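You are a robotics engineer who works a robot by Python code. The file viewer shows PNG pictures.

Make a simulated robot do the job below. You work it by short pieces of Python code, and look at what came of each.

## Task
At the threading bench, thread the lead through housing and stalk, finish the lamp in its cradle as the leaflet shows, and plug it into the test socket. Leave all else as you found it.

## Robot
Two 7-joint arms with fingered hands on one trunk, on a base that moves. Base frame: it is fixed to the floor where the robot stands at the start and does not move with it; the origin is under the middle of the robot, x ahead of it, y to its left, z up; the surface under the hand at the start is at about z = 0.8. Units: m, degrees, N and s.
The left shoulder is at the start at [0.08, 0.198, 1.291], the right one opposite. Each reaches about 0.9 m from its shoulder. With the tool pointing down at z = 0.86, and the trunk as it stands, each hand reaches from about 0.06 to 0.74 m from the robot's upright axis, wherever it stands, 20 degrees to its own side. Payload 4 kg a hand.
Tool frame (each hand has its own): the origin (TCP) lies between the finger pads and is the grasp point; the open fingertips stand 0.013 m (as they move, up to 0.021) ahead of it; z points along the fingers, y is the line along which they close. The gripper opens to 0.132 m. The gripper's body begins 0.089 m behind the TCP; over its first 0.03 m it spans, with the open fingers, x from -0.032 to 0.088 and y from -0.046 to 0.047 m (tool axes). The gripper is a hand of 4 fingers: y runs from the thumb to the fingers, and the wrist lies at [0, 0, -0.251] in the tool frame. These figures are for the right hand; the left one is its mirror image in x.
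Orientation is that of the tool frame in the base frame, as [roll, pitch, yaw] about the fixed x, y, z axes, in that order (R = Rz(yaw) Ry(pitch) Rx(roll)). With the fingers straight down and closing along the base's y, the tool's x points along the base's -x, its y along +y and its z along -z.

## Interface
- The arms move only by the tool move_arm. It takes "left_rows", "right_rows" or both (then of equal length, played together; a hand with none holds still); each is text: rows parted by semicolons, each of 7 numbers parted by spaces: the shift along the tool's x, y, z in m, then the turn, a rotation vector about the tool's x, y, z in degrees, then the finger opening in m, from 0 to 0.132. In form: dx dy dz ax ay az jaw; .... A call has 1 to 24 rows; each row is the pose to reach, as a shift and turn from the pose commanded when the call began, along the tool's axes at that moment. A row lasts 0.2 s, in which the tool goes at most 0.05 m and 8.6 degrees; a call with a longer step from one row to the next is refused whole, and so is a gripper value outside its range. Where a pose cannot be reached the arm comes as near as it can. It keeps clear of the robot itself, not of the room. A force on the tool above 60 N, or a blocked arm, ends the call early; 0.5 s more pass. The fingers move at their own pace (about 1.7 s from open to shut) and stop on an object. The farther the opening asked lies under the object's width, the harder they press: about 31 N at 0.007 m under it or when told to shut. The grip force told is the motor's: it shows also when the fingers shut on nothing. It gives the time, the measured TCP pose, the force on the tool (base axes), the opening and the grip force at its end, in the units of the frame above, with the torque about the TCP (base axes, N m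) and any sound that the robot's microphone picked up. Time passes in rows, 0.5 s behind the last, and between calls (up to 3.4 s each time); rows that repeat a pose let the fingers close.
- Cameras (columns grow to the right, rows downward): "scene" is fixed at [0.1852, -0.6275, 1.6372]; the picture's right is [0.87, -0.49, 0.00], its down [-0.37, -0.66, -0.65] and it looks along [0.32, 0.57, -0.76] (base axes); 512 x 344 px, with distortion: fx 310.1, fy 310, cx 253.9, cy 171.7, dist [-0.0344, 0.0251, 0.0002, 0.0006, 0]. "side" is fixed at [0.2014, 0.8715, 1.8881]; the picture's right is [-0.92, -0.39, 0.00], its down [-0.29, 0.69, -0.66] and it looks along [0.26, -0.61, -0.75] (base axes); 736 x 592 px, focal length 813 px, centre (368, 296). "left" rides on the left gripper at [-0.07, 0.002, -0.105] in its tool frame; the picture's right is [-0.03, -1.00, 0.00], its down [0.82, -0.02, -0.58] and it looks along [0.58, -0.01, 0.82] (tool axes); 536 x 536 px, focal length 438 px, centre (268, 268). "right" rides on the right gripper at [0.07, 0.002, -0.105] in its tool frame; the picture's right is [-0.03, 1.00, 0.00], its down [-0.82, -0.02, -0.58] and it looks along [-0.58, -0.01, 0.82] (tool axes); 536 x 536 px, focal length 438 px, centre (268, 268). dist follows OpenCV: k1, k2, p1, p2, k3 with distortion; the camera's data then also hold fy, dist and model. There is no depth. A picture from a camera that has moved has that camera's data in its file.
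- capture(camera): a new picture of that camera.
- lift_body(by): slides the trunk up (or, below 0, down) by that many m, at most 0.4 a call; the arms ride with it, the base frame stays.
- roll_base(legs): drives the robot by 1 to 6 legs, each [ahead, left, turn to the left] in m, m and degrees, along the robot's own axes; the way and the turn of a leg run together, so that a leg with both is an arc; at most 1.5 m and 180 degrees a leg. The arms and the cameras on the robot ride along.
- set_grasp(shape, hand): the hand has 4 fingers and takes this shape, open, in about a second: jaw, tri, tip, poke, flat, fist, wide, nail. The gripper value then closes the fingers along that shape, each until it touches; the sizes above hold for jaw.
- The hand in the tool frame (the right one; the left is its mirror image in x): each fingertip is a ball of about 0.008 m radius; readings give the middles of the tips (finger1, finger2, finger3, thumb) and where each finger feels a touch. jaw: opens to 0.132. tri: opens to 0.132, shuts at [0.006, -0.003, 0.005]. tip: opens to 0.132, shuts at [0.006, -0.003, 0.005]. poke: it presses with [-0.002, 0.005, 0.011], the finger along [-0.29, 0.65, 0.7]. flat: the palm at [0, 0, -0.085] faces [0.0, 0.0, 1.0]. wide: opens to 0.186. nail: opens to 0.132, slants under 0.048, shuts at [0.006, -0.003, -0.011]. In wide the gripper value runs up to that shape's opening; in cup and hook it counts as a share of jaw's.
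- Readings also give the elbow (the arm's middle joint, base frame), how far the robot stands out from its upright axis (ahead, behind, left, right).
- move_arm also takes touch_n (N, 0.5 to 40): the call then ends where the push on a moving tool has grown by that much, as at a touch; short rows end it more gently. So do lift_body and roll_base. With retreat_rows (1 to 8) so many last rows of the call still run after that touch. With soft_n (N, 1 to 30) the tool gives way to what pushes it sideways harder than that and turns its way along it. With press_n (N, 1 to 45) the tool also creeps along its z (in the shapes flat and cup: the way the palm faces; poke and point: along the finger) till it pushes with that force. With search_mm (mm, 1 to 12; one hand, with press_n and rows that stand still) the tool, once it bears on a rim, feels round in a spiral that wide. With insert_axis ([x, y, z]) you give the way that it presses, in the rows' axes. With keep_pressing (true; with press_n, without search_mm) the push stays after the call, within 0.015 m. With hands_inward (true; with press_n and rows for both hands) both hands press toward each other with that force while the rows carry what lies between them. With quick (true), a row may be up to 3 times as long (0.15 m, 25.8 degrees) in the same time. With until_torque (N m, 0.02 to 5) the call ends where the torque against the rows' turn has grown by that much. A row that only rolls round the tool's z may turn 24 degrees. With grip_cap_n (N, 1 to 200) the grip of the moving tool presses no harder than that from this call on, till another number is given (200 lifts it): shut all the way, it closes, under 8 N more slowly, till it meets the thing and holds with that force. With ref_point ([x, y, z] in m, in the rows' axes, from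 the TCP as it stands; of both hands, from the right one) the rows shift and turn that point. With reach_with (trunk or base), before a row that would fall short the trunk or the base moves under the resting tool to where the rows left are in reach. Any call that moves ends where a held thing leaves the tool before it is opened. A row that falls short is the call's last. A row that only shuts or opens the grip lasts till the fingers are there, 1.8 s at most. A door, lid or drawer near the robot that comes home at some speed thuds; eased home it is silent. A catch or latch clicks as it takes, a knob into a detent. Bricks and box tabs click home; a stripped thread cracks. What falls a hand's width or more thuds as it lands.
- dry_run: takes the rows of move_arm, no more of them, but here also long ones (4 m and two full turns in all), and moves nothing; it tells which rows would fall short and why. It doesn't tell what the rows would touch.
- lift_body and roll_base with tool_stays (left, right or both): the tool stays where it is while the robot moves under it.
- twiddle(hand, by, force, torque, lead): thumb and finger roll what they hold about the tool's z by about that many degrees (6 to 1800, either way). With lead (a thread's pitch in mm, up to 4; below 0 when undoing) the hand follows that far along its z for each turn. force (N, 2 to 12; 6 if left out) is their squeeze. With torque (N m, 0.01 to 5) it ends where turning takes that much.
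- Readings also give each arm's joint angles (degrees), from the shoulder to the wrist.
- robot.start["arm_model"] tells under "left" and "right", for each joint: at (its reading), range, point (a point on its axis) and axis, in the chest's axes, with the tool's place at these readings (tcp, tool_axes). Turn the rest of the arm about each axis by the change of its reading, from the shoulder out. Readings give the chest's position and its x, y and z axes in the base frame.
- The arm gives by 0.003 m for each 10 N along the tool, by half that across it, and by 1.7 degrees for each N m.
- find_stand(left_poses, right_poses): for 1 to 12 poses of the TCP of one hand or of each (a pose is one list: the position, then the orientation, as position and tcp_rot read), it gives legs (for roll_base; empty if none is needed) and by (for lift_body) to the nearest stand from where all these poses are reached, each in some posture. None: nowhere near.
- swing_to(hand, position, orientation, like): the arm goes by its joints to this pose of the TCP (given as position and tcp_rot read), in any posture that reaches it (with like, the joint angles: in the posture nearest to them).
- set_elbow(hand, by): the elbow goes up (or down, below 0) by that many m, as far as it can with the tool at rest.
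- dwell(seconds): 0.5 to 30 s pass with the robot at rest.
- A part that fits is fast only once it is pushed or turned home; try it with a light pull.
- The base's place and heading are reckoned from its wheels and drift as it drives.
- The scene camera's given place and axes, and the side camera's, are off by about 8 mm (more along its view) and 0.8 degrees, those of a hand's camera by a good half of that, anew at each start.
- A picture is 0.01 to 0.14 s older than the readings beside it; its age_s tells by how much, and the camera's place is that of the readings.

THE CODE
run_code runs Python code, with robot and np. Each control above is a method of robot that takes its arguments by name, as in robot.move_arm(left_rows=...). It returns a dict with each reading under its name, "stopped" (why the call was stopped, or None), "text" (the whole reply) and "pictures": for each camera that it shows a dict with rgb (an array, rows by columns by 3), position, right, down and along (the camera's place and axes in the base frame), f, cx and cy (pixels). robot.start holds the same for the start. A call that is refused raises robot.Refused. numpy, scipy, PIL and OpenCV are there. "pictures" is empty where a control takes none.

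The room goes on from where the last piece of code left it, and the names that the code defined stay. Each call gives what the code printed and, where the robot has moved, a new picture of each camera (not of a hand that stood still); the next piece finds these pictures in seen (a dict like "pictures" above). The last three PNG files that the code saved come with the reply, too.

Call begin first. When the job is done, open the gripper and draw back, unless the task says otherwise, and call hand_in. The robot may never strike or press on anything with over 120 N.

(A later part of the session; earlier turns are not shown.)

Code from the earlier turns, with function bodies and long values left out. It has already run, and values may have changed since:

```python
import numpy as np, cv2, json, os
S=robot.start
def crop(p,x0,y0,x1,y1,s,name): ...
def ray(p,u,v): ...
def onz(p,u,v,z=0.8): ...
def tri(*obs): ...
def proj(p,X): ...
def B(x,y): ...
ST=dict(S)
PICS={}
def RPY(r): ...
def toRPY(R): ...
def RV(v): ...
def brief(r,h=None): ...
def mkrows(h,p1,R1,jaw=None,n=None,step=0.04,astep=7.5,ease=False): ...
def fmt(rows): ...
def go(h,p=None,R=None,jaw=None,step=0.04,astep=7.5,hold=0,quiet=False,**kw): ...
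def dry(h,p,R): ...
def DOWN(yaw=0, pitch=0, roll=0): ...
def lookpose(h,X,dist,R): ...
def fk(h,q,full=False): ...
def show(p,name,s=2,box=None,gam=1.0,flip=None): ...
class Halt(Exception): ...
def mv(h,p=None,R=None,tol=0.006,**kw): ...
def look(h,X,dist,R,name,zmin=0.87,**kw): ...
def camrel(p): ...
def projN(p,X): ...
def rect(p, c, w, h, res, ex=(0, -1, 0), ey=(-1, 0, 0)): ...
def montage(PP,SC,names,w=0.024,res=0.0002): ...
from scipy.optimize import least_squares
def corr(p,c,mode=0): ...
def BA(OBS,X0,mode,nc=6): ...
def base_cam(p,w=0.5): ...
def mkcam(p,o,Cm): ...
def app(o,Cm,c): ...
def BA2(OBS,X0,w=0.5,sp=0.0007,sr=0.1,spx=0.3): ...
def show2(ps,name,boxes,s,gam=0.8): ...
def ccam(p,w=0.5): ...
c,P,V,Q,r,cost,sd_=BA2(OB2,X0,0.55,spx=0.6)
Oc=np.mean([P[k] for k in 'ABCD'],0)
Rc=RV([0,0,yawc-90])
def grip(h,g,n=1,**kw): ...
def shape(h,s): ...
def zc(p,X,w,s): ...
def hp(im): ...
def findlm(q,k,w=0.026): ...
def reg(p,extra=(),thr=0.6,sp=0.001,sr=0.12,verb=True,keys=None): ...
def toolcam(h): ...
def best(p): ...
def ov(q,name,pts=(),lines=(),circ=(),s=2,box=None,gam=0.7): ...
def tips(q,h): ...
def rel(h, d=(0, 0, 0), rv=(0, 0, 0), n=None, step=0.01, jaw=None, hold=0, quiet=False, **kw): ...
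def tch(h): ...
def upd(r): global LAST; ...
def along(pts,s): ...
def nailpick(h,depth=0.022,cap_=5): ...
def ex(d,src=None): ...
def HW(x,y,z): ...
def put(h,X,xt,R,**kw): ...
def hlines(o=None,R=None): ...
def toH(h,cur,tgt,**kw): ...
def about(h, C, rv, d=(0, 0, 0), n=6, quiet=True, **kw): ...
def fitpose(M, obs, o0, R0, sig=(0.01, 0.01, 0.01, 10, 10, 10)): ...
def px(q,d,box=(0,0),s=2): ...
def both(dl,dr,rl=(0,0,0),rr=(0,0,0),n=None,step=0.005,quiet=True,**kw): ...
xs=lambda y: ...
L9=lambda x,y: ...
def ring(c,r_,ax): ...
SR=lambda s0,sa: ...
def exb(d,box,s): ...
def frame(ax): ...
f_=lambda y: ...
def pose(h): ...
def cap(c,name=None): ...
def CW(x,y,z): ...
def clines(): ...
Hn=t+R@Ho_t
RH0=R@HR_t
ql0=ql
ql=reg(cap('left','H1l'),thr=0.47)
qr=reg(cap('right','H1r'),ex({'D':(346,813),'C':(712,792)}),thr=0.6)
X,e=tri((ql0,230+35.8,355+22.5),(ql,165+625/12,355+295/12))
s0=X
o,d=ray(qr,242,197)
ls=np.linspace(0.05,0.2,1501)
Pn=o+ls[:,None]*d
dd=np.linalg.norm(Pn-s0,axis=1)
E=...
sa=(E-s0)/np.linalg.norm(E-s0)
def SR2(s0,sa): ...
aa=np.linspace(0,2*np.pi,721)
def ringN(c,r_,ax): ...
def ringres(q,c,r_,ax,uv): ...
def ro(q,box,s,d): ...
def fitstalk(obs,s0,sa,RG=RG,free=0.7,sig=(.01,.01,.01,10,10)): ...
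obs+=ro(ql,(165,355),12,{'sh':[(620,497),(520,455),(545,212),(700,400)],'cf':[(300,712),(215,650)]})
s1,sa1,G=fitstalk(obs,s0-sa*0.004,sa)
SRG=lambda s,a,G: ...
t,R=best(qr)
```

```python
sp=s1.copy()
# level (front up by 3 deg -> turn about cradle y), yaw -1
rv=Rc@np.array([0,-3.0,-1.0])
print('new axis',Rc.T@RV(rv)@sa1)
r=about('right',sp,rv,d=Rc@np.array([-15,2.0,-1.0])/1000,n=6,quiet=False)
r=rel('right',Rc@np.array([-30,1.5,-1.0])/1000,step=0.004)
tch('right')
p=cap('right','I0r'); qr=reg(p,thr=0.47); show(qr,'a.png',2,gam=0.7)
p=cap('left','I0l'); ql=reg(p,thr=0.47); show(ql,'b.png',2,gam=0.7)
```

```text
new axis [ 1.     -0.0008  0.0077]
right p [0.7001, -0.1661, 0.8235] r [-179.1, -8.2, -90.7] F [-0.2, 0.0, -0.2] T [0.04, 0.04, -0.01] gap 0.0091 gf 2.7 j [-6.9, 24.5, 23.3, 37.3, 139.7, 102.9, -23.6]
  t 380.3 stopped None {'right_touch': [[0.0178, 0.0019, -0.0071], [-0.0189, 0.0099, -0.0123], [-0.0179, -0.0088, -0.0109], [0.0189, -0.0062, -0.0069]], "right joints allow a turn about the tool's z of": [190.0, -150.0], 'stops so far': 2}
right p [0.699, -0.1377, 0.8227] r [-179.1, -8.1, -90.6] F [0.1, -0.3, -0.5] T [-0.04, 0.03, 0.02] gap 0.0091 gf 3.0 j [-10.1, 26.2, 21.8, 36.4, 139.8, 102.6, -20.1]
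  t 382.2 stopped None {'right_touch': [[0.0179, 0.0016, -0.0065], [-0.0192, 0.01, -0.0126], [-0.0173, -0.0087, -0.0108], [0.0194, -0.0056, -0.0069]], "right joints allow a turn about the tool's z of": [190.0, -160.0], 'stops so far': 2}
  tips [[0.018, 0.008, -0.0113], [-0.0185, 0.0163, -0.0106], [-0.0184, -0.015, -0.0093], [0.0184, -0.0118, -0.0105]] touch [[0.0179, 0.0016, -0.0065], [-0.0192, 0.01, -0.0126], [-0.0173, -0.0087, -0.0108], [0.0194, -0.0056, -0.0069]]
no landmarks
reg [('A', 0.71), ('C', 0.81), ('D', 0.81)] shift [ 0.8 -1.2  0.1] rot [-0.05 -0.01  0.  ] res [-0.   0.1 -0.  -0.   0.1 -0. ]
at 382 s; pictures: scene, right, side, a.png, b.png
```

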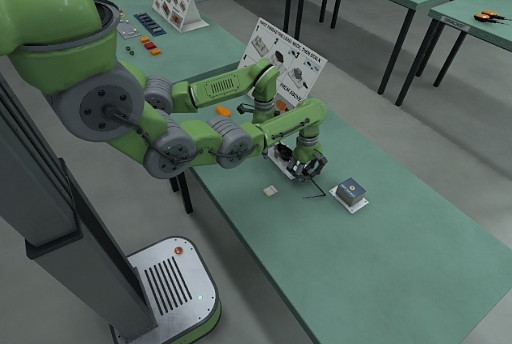

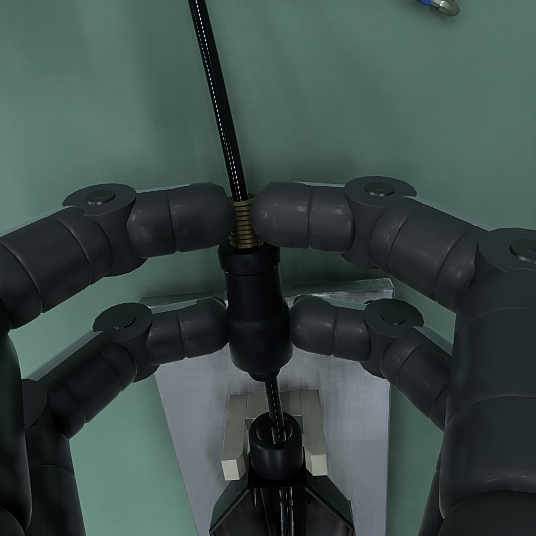

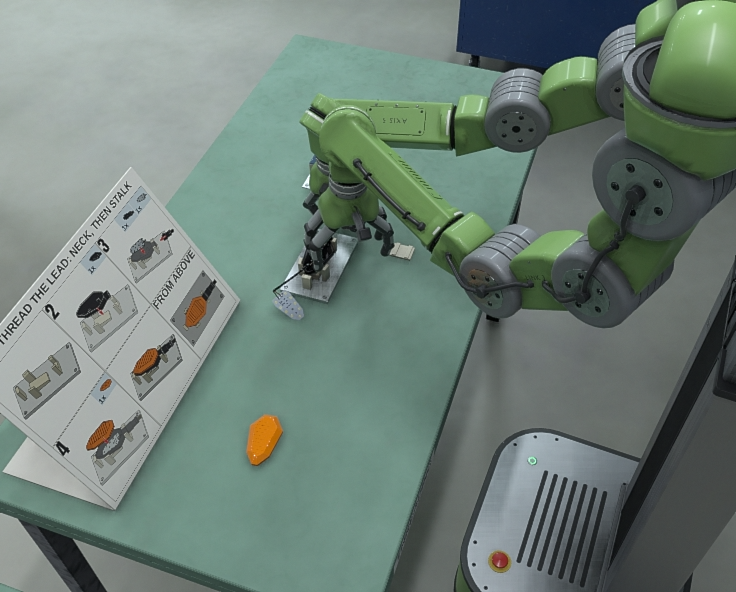

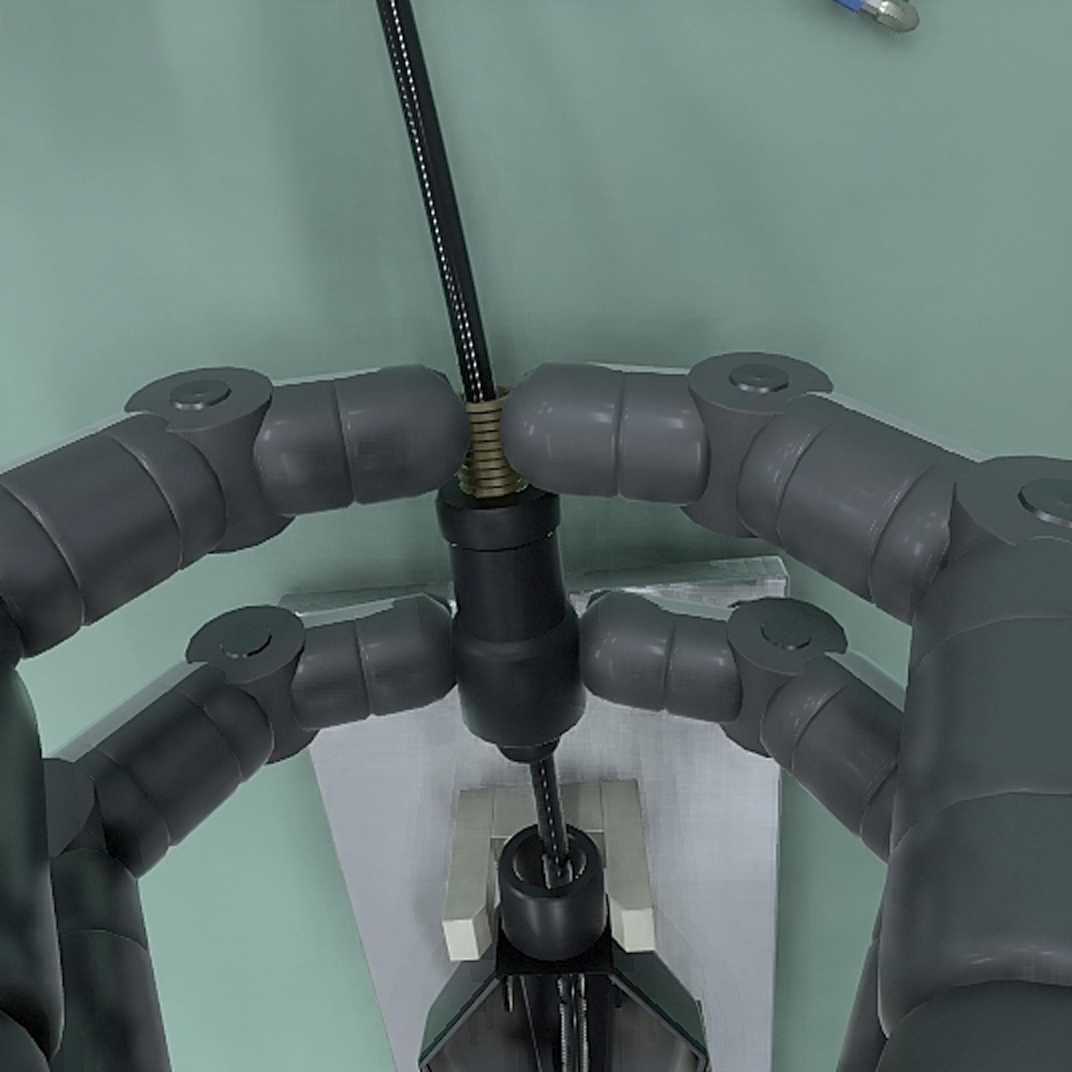

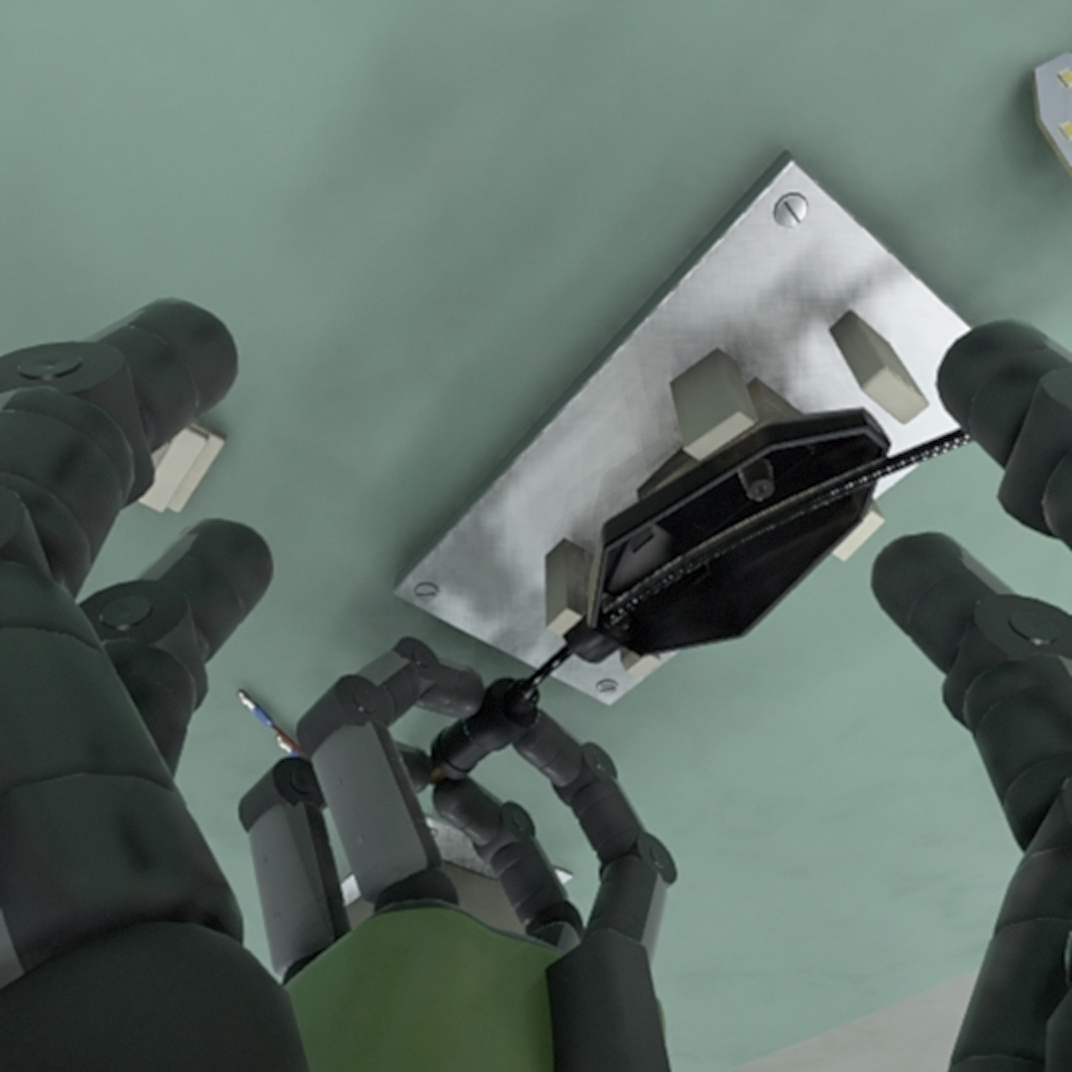

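```python
show(qr,'a.png',6,box=(205,330,345,500),gam=0.5)
show(ql,'b.png',8,box=(205,290,335,405),gam=0.5)
```

```text
at 382 s; pictures: a.png, b.png
```

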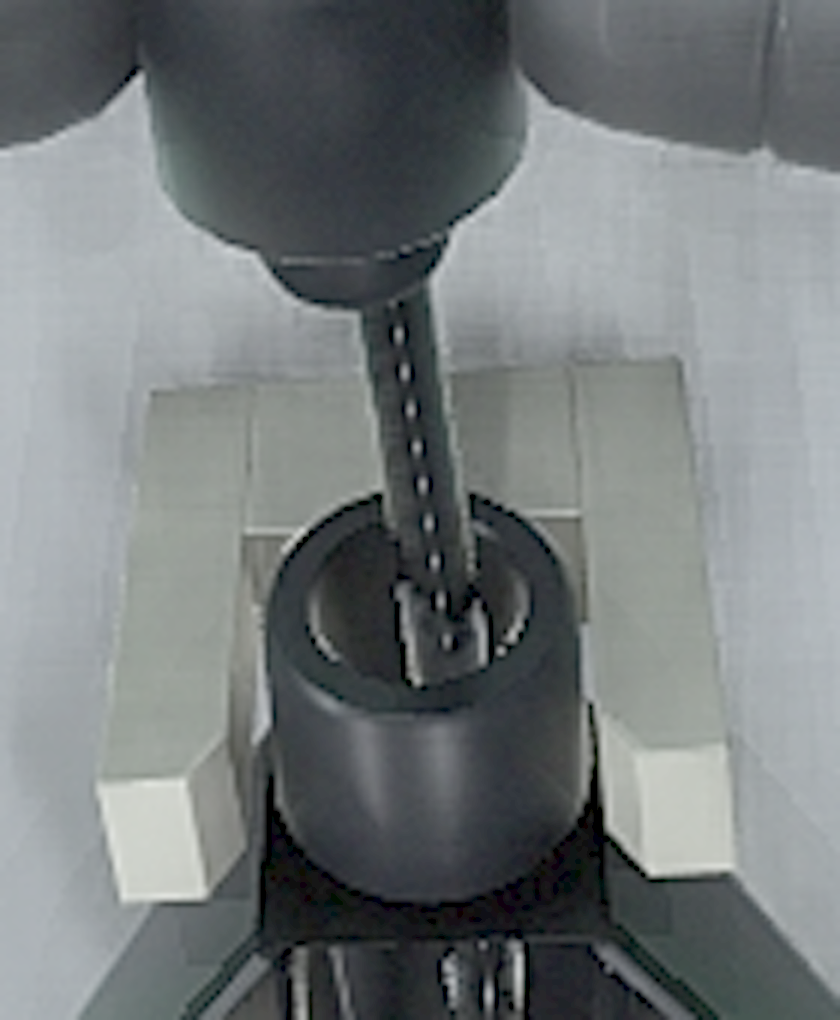

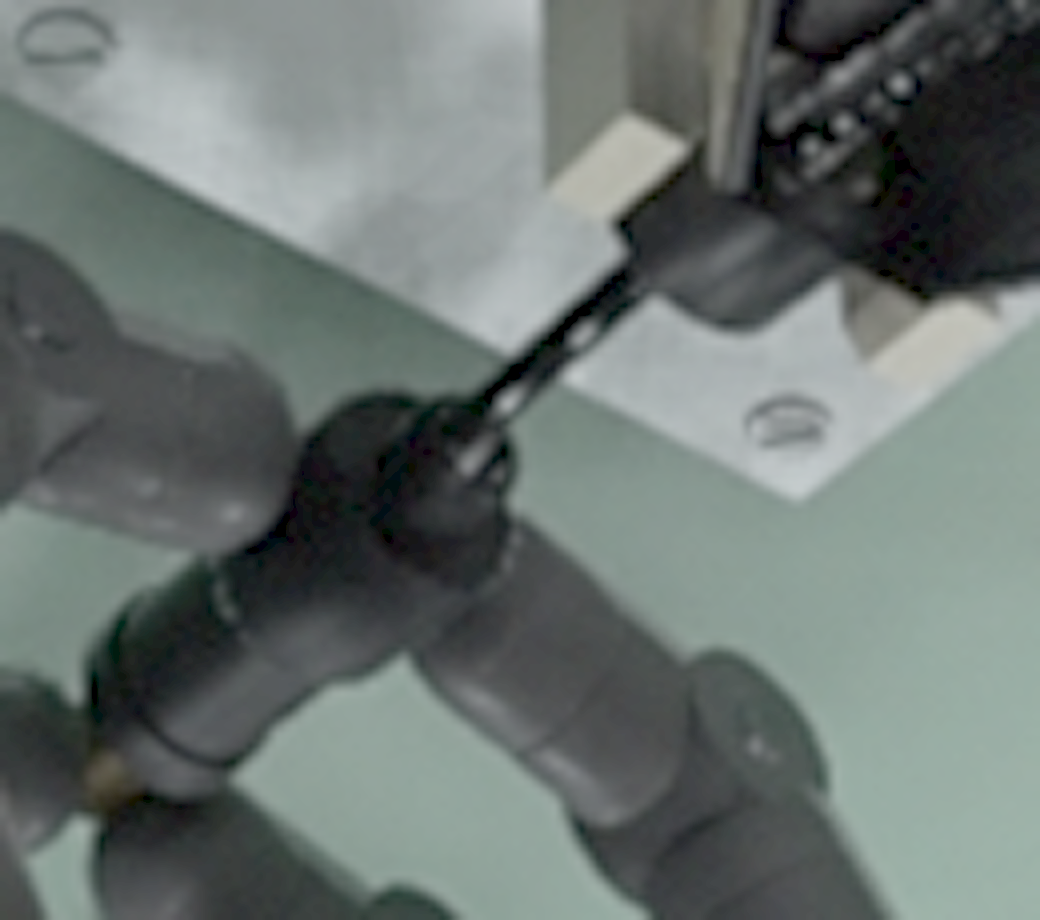

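```python
for k,v in P.items(): print(k,(Rc.T@(v-Oc)*1000).round(1),end=' | ')
print()
box=(205,330)
FK={'a':((40.4,17.1),(100,781)),'b':((40.4,9.9),(188,779)),'c':((30.8,9.9),(208,899)),'d':((30.8,17.1),(122,902)),'e':((40.4,-9.9),(634,747)),'f':((40.4,-17.1),(725,743)),'g':((30.8,-17.1),(735,870)),'h':((30.8,-9.9),(648,875))}
qr=reg(PICS['I0r'],[(CW(*a,39.3),np.array(b)/6+box) for a,b in FK.values()],thr=2)
obs=ro(qr,box,6,{'e':[(350,308),(275,275),(435,265)],'sh':[(320,262),(200,228),(480,208),(527,125),(157,165)]})
obs+=[(qr,k,uv) for q,k,uv in ro(qr,(200,180),5,{'cf':[(230,475),(135,462),(375,437)],'cr':[(230,370),(95,345),(350,343)],'te':[(205,103),(270,80)]})]
obs+=ro(ql,(205,290),8,{'sh':[(385,392),(330,420),(440,587),(500,560)],'e':[(455,398),(517,460)],'cf':[(200,762),(145,725)],'cr':[(185,800),(88,690)]})
s2,sa2,G2=fitstalk(obs,CW(69,0,33),Rc[:,0])
t,R=best(qr); print('in tool',R.T@(s2-t)*1000,R.T@sa2,R.T@(s2+sa2*0.056-t)*1000)
NG={'sh':(7,8.8),'bore':(7,5.9),'root':(-6.6,8.8)}
obn=ro(qr,box,6,{'sh':[(268,640),(580,625),(425,713),(330,697),(520,690),(350,503),(500,505)],'bore':[(308,610),(532,600),(420,686),(370,525)],'root':[(430,902),(290,835),(570,830)]})
obn+=ro(ql,(205,290),8,{'sh':[(618,225),(660,295),(740,328)]})
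n2,na2,GN=fitstalk(obn,CW(36.6,0,32),Rc[:,0],RG=NG,sig=(.003,.003,.003,1,1))
ov(qr,'a.png',lines=SRG(s2,sa2,G2)+SRG(n2,na2,GN),s=6,box=(205,330,345,500),gam=.5)
ov(ql,'b.png',lines=SRG(s2,sa2,G2)+SRG(n2,na2,GN),s=8,box=(205,290,335,405),gam=.5)
```

```text
A [-74.4 -37.    9.6] | B [-74.4  37.    9.6] | C [ 74.4 -37.    9.6] | D [74.4 37.   9.7] | Un1 [ 40.3 -17.4  39.3] | Un2 [ 30.7 -16.9  38.9] | Uf1 [40.4 16.8 39.9] | Uf2 [31.  17.4 39.3] | Us1 [40.6  9.9 22.6] | Us2 [40.7 -9.9 22.5] | E1 [-67.   -7.7  37.8] | E2 [-67.1   8.   37.1] | S1 [-25.4 -27.8  38.4] | S2 [-40.1 -25.3  38.5] | P1 [  5.1 -11.9  15.4] | P2 [ 5.6 11.7 14.7] | P3 [-39.9  11.8  20.7] | P4 [-40.6 -11.7  20.5] | Hw+ [-88.3 -78.9  28. ] | Hw- [ -88.1 -129.7   27.8] | Hn+ [-65.  -94.5  30.9] | Hn- [ -65.1 -113.7   31.1] | Hm+ [-134.   -87.2   22.1] | Hm- [-133.1 -121.7   21.3] | Ht+ [-150.9 -100.1   20.3] | Ht- [-150.8 -109.    20.1] | boss [-118.1 -104.4   11.2] | neck [ -50.1 -104.    21.3] | spig [  57.4 -129.8   13.7] | thr [ 113.5 -130.1   11.8] | rib+ [-86.3 -93.7  16. ] | rib- [ -86.3 -115.1   15.9] | r-- [  96.9 -149.7    3.9] | r-+ [  64.6 -149.8    4.3] | r+- [  96.7 -109.9    3.9] | r++ [  65.  -110.     3.9] | 
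reg [] shift [-0.5  0.8 -0. ] rot [0.02 0.07 0.1 ] res [-0.9  0.2  6.5 -0.7  6.7 -0.7 -0.4 -0.1 -6.5  1.2  1.   0.6  0.4 -0.2 -7.   0.1]
res [-0.5  0.3  0.3 -0.2  0.1  0.1 -0.3 -0.7  0.3  0.2 -0.6  0.5 -0.  -0.5 -0.9  0.9 -0.5  0.  -0.7 -1.1 -0.4 -0.2 -0.2 -0.   0.4 -1.1]
{'e': [0.4, 4.6], 'sh': [7.0, 9.0], 'sr': [7.0, 5.0], 'cf': [37.3, 8.0], 'cr': [42.9, 7.8], 'te': [55.9, 4.9]}
spig C [70.2682 -0.0405 33.0904] axis C [ 1.      0.001  -0.0091] yaw,pitch [ 0.0584 -0.521 ]
in tool [-33.2644   1.4973 -15.9185] [ 0.9855 -0.0771  0.1511] [21.9238 -2.8178 -7.4543]
res [-0.6 -1.3  1.   0.5 -0.1  0.2  0.8 -0.1  0.1 -0.3 -0.3  0.2 -0.4  0.1 -0.4  0.4 -0.2]
{'sh': [7.0, 8.7], 'bore': [7.0, 6.3], 'root': [-6.3, 9.0]}
spig C [36.524  -0.5397 31.0408] axis C [ 0.9983 -0.0394 -0.0427] yaw,pitch [-2.2604 -2.4457]
at 382 s; pictures: a.png, b.png
```

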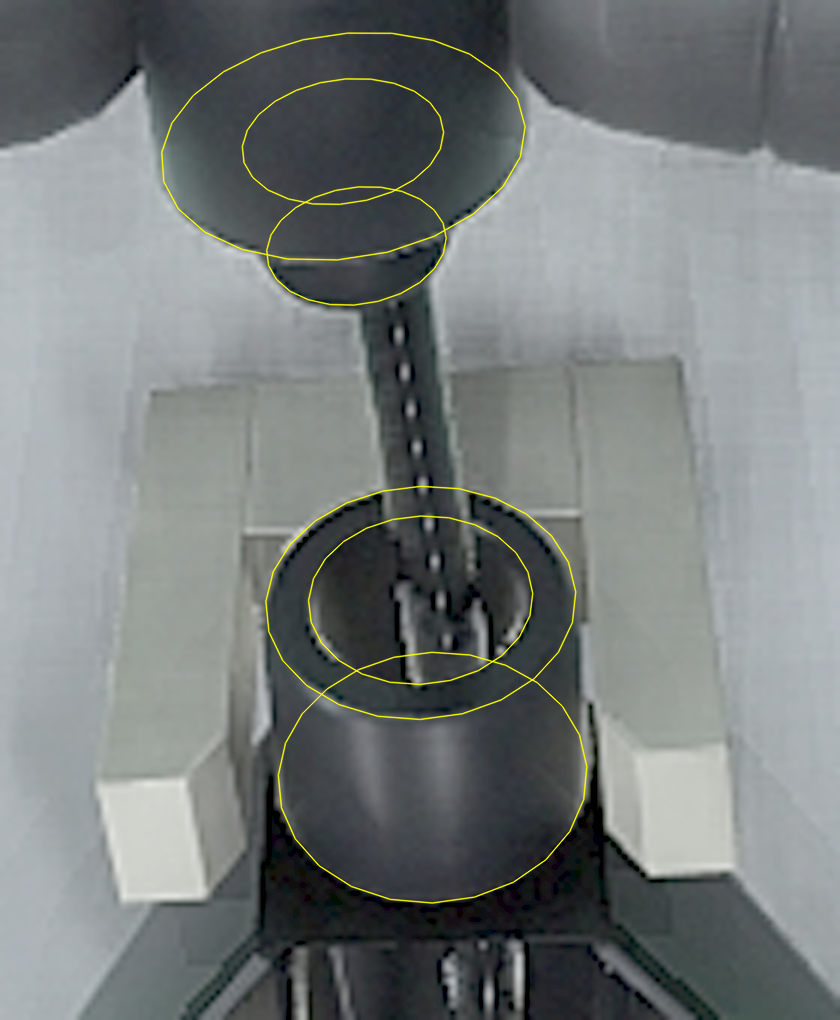

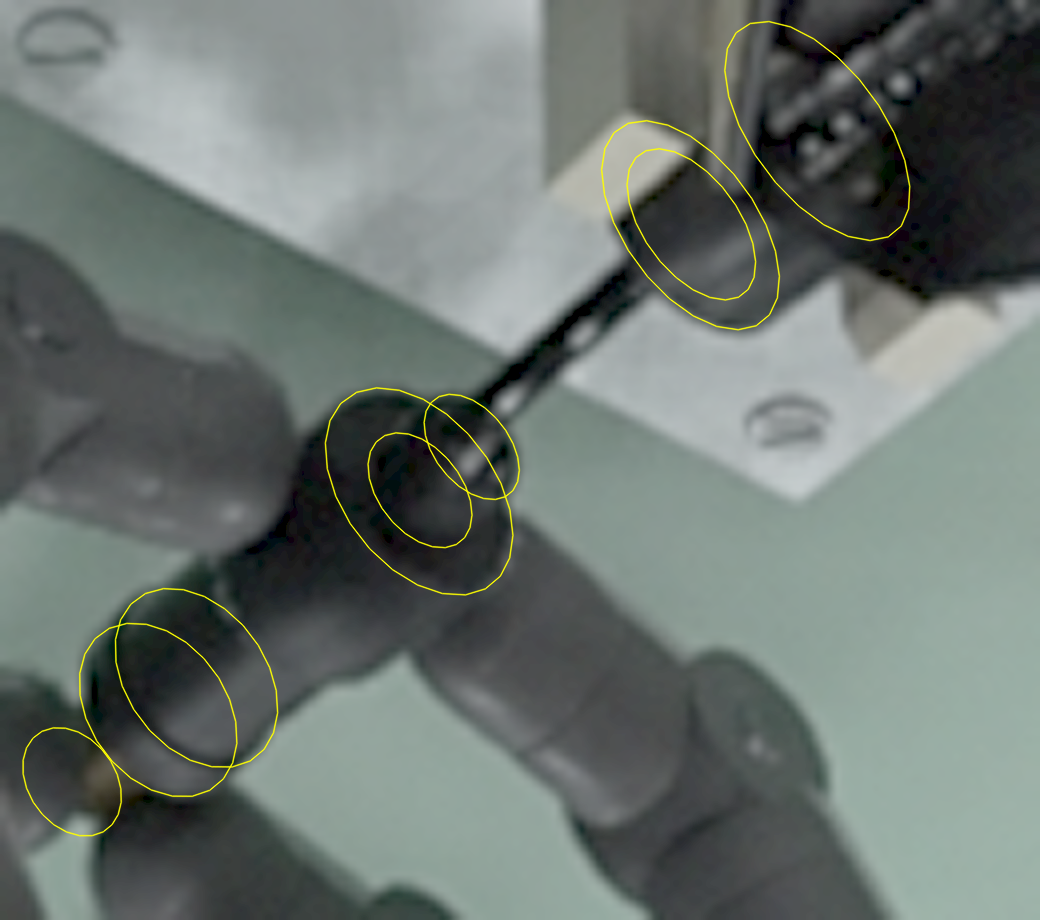

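```python
r=about('right',s2,Rc@np.array([0,0,-0.7]),d=Rc@np.array([-22.5,-0.7,-1.8])/1000,n=8,quiet=False)
p=cap('right','I1r'); qr=ccam(p); show(qr,'a.png',6,box=(205,300,345,470),gam=0.5)
p=cap('left','I1l'); ql=reg(p,thr=0.47); show(ql,'b.png',8,box=(215,280,345,395),gam=0.5)
```

```text
right p [0.6971, -0.1162, 0.8198] r [-179.3, -8.1, -91.1] F [0.5, -0.9, -0.3] T [0.0, 0.01, -0.03] gap 0.0091 gf 2.8 j [-12.6, 27.6, 20.4, 35.6, 140.0, 102.3, -16.9]
  t 384.3 stopped None {'right_touch': [[0.0182, 0.0024, -0.0072], [-0.0193, 0.0096, -0.0124], [-0.0187, -0.0093, -0.0107], [0.0191, -0.0058, -0.0065]], "right joints allow a turn about the tool's z of": [190.0, -160.0], 'stops so far': 2}
reg [('A', 0.69), ('C', 0.58)] shift [ 0.7 -1.2 -0.1] rot [-0.06  0.   -0.02] res [-0.1  0.1  0.1  0. ]
at 386 s; pictures: scene, right, side, a.png, b.png
```

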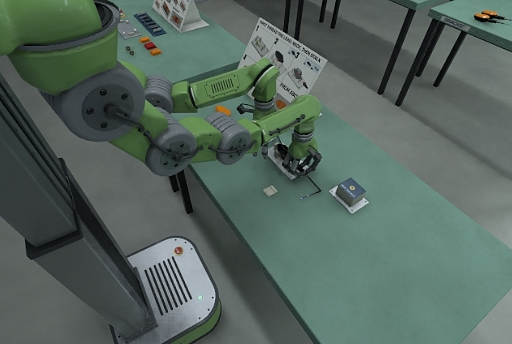

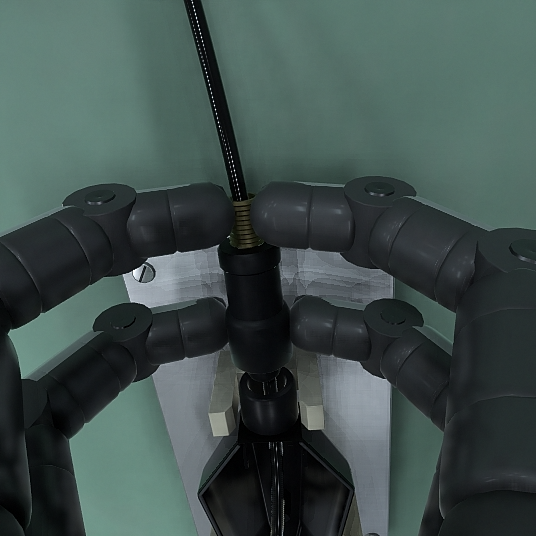

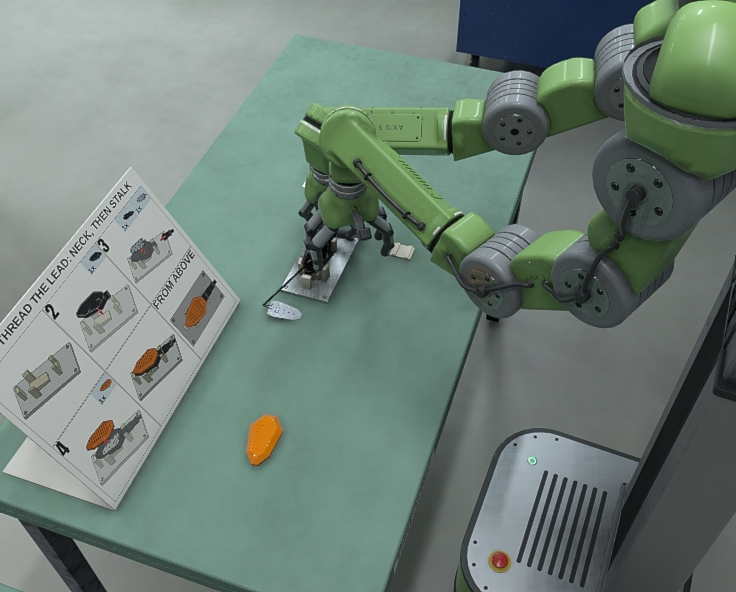

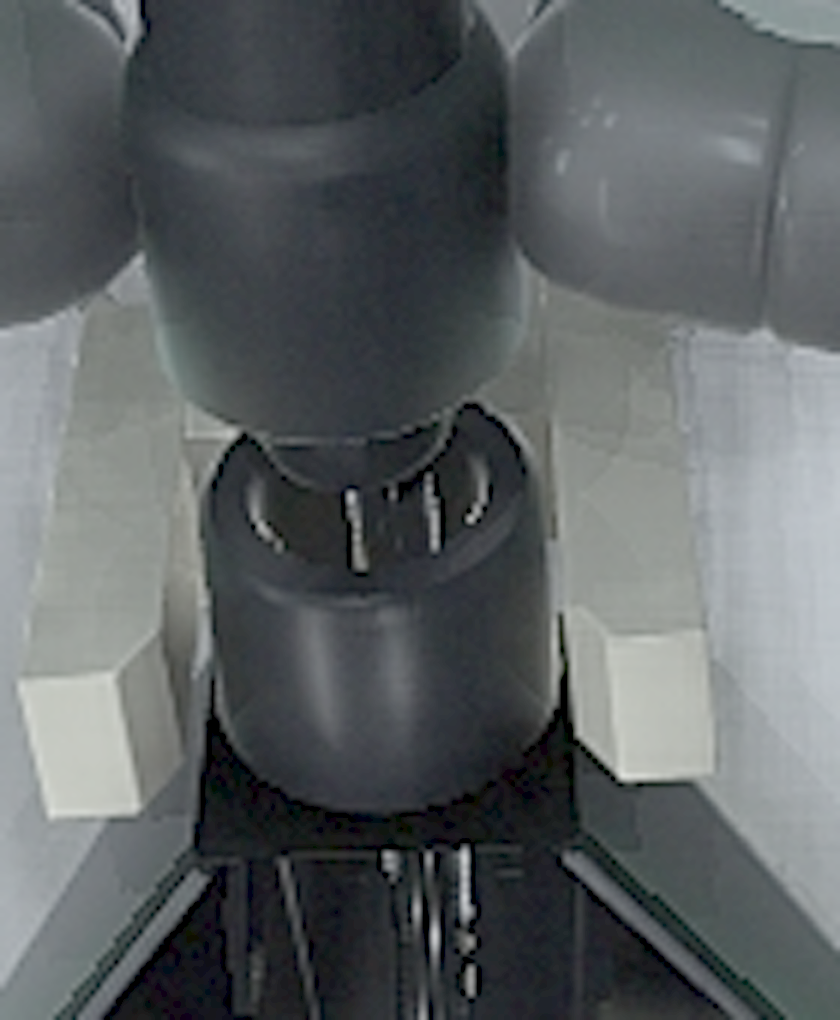

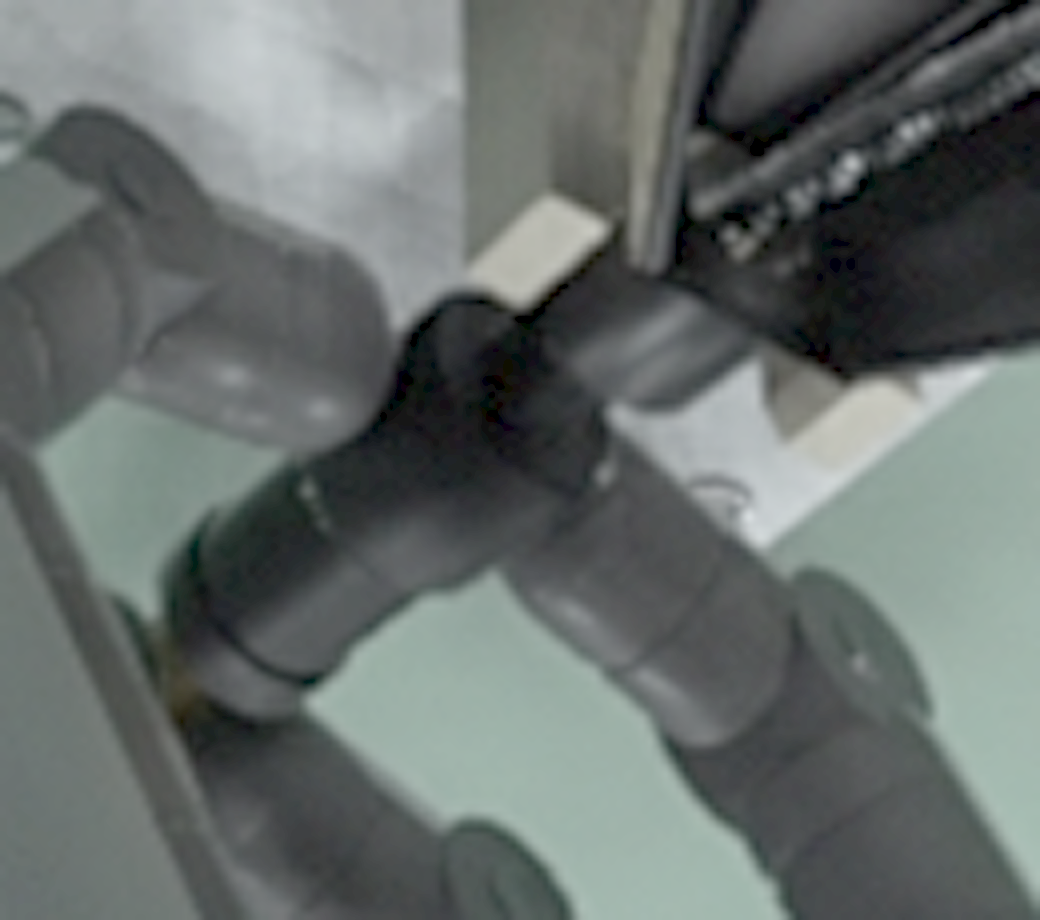

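```python
axn=Rc@np.array([-1,0.01,0.0]); axn/=np.linalg.norm(axn)
def step(h,d,**kw):
    r=rel(h,d,step=0.001,quiet=True,**kw)
    print((Rc.T@(pose(h)[0]-Oc)*1000).round(1),'F',(Rc.T@ST[h+'_wrist_force']).round(1),'gf',ST[h+'_finger_force'],'gap',ST[h+'_finger_gap'],r['stopped'],{k:v for k,v in r.items() if k not in S and k!='pictures' and 'touch' not in k and 'allow' not in k and k!='stops so far'})
    return r
print((Rc.T@(pose('right')[0]-Oc)*1000).round(1))
for i in range(4):
    r=step('right',axn*0.003,touch_n=3)
    if r['stopped']: break
tch('right')
p=cap('right','I2r'); qr=ccam(p); show(qr,'a.png',6,box=(205,300,345,470),gam=0.5)
p=cap('left','I2l'); ql=reg(p,thr=0.47); show(ql,'b.png',4,box=(215,180,475,395),gam=0.5)
```

```text
[85.  -0.9 19.8]
[81.6 -1.2 21.6] F [-0.6 -0.9  0.8] gf 3.5 gap 0.0091 None {}
[77.5 -1.  21.3] F [-0.4  0.8 -0.8] gf 3.0 gap 0.0091 None {}
[75.4 -1.6 20.1] F [0.3 0.1 0. ] gf 2.7 gap 0.0091 None {}
[72.1 -2.  21.2] F [ 2.5 -0.4  0.6] gf 3.2 gap 0.0091 None {}
  tips [[0.018, 0.008, -0.0113], [-0.0185, 0.0163, -0.0106], [-0.0181, -0.0163, -0.0099], [0.0184, -0.0118, -0.0105]] touch [[0.018, 0.0024, -0.0076], [-0.0197, 0.0099, -0.0118], [-0.018, -0.0091, -0.0111], [0.019, -0.0059, -0.008]]
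reg [('A', 0.68), ('C', 0.67)] shift [ 0.7 -1.2 -0.1] rot [-0.06  0.   -0.02] res [-0.1  0.1  0.1  0. ]
at 390 s; pictures: scene, right, side, a.png, b.png
```

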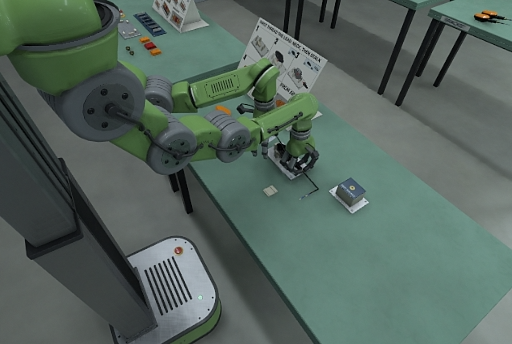

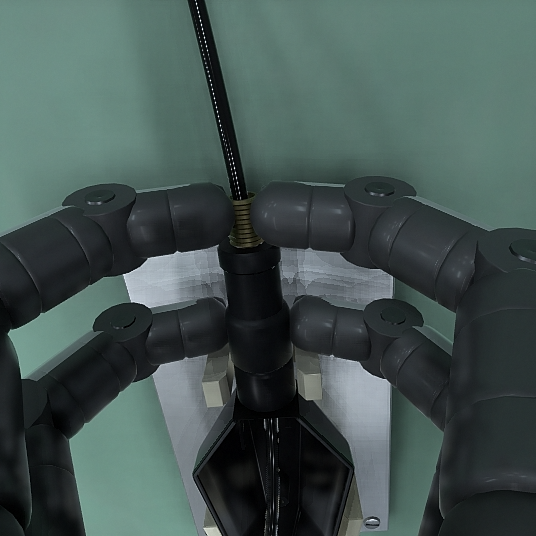

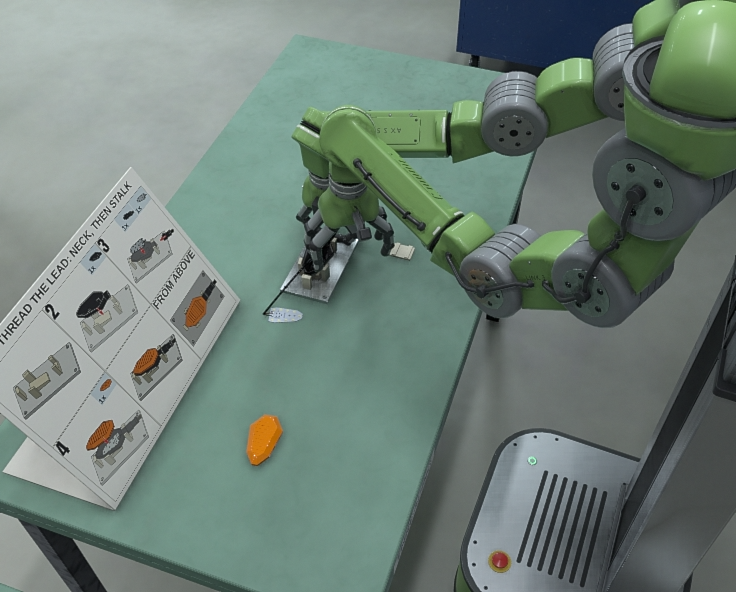

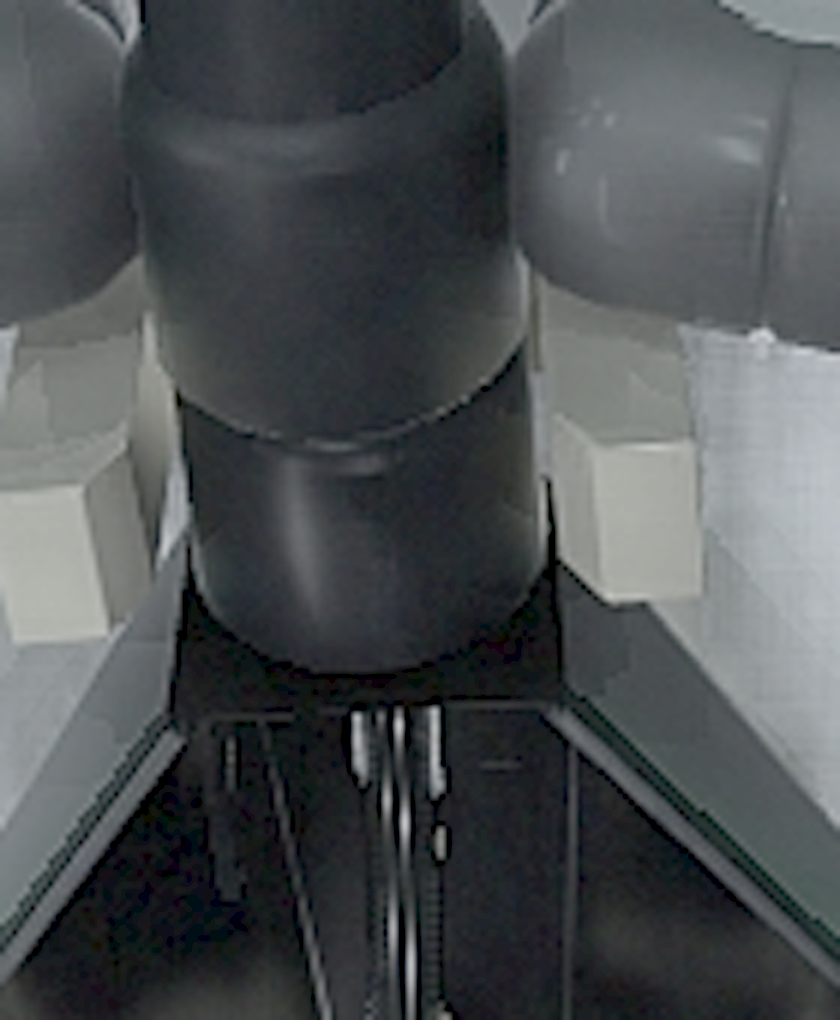

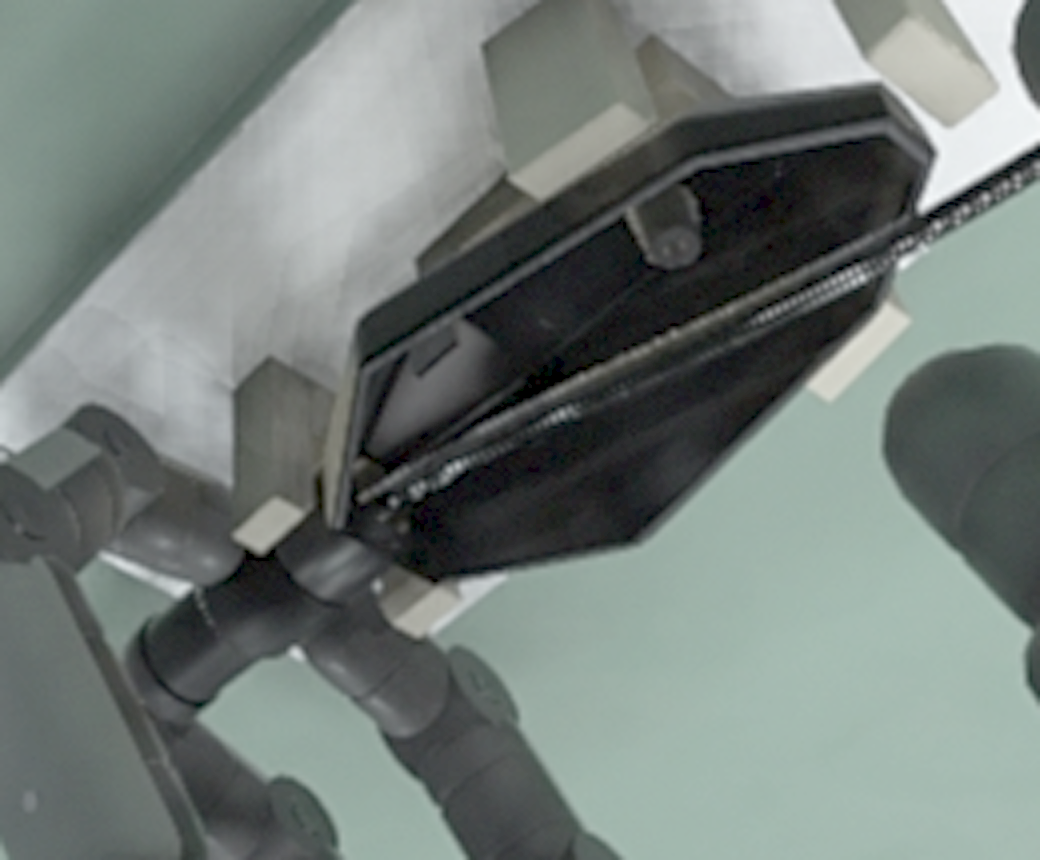

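```python
for i in range(4):
    r=step('right',axn*0.001,touch_n=6,hold=2)
    if r['stopped'] or 'click' in r['text'] or (Rc.T@ST['right_wrist_force'])[0]>10: break
print(r['text'])
p=cap('right','I3r'); qr=ccam(p); show(qr,'a.png',6,box=(205,300,345,470),gam=0.5)
p=cap('left','I3l'); ql=reg(p,thr=0.47); show(ql,'b.png',4,box=(215,180,475,395),gam=0.5)
```

```text
[71.9 -0.8 21.5] F [ 1.7 -0.9  0. ] gf 3.1 gap 0.0091 None {'left_mean force': [-0.08, -0.18, 0.05], 'right_mean force': [-0.11, -2.24, -0.2], 'heard': 'snap'}
[70.2 -0.7 20.6] F [4.5 1.1 1.2] gf 2.7 gap 0.0091 None {'left_mean force': [0.06, -0.23, -0.16], 'right_mean force': [-0.13, -3.55, 0.77]}
[70.1 -0.7 20.6] F [4.7 0.3 0.1] gf 2.9 gap 0.0091 None {'left_mean force': [-0.28, 0.08, -0.04], 'right_mean force': [0.23, -4.81, 0.89]}
[69.9 -1.4 21. ] F [ 7.3 -0.9 -0.1] gf 3.1 gap 0.0091 None {'left_mean force': [-0.21, -0.28, 0.01], 'right_mean force': [0.86, -5.85, 0.96]}
clock: 392.8
left_position: [0.6187, -0.0015, 0.9034]
left_tcp_rot: [-179.9, -4.6, -50.0]
left_wrist_force: [0.8, 0.2, 0.3]
left_mean force: [-0.21, -0.28, 0.01]
left_torque: [0.01, 0.0, -0.02]
left_finger_gap: 0.0978
left_finger_force: 0.0
left_shape: jaw
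left_fingertips: [[-0.018, 0.058, 0.0048], [0.0183, 0.0571, 0.0047], [0.0184, -0.0568, 0.0059], [-0.0183, -0.0583, 0.0044]]
left_joint angles: [-23.4, 8.9, 30.9, 66.6, 136.6, 127.8, 17.9]
left_elbow: [0.3232, 0.1356, 1.1026]
right_position: [0.6956, -0.1012, 0.821]
right_tcp_rot: [-179.2, -8.1, -91.2]
right_wrist_force: [-0.4, -7.3, -0.1]
right_mean force: [0.86, -5.85, 0.96]
right_torque: [0.08, 0.0, -0.03]
right_finger_gap: 0.0091
right_finger_force: 3.1
right_shape: nail
right_fingertips: [[0.018, 0.008, -0.0113], [-0.0185, 0.0163, -0.0106], [-0.0182, -0.0152, -0.0111], [0.0184, -0.0118, -0.0105]]
right_touch: [[0.019, 0.0018, -0.0073], [-0.0196, 0.0102, -0.0122], [-0.0179, -0.0087, -0.0122], [0.0199, -0.0069, -0.006]]
right_joint angles: [-14.2, 28.9, 19.3, 34.8, 140.3, 101.8, -15.1]
right_elbow: [0.4021, -0.1421, 1.1448]
right joints allow a turn about the tool's z of: [190.0, -160.0]
trunk travel left (down, up): [-0.785, 0.055]
robot x, y, heading: [0.0971, 0.0002, 0.5]
stands out: [0.666, 0.275, 0.285, 0.282]
chest position: [0.1005, -0.0011, 1.3758]
chest axes: [[1.0, 0.0062, -0.0028], [-0.0062, 1.0, 0.0011], [0.0029, -0.0011, 1.0]]
stops so far: 2
reg [('A', 0.69)] shift [ 0.2 -1.   0.2] rot [-0.05 -0.03  0.  ] res [-0.   0.1]
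at 393 s; pictures: scene, side, a.png, b.png
```

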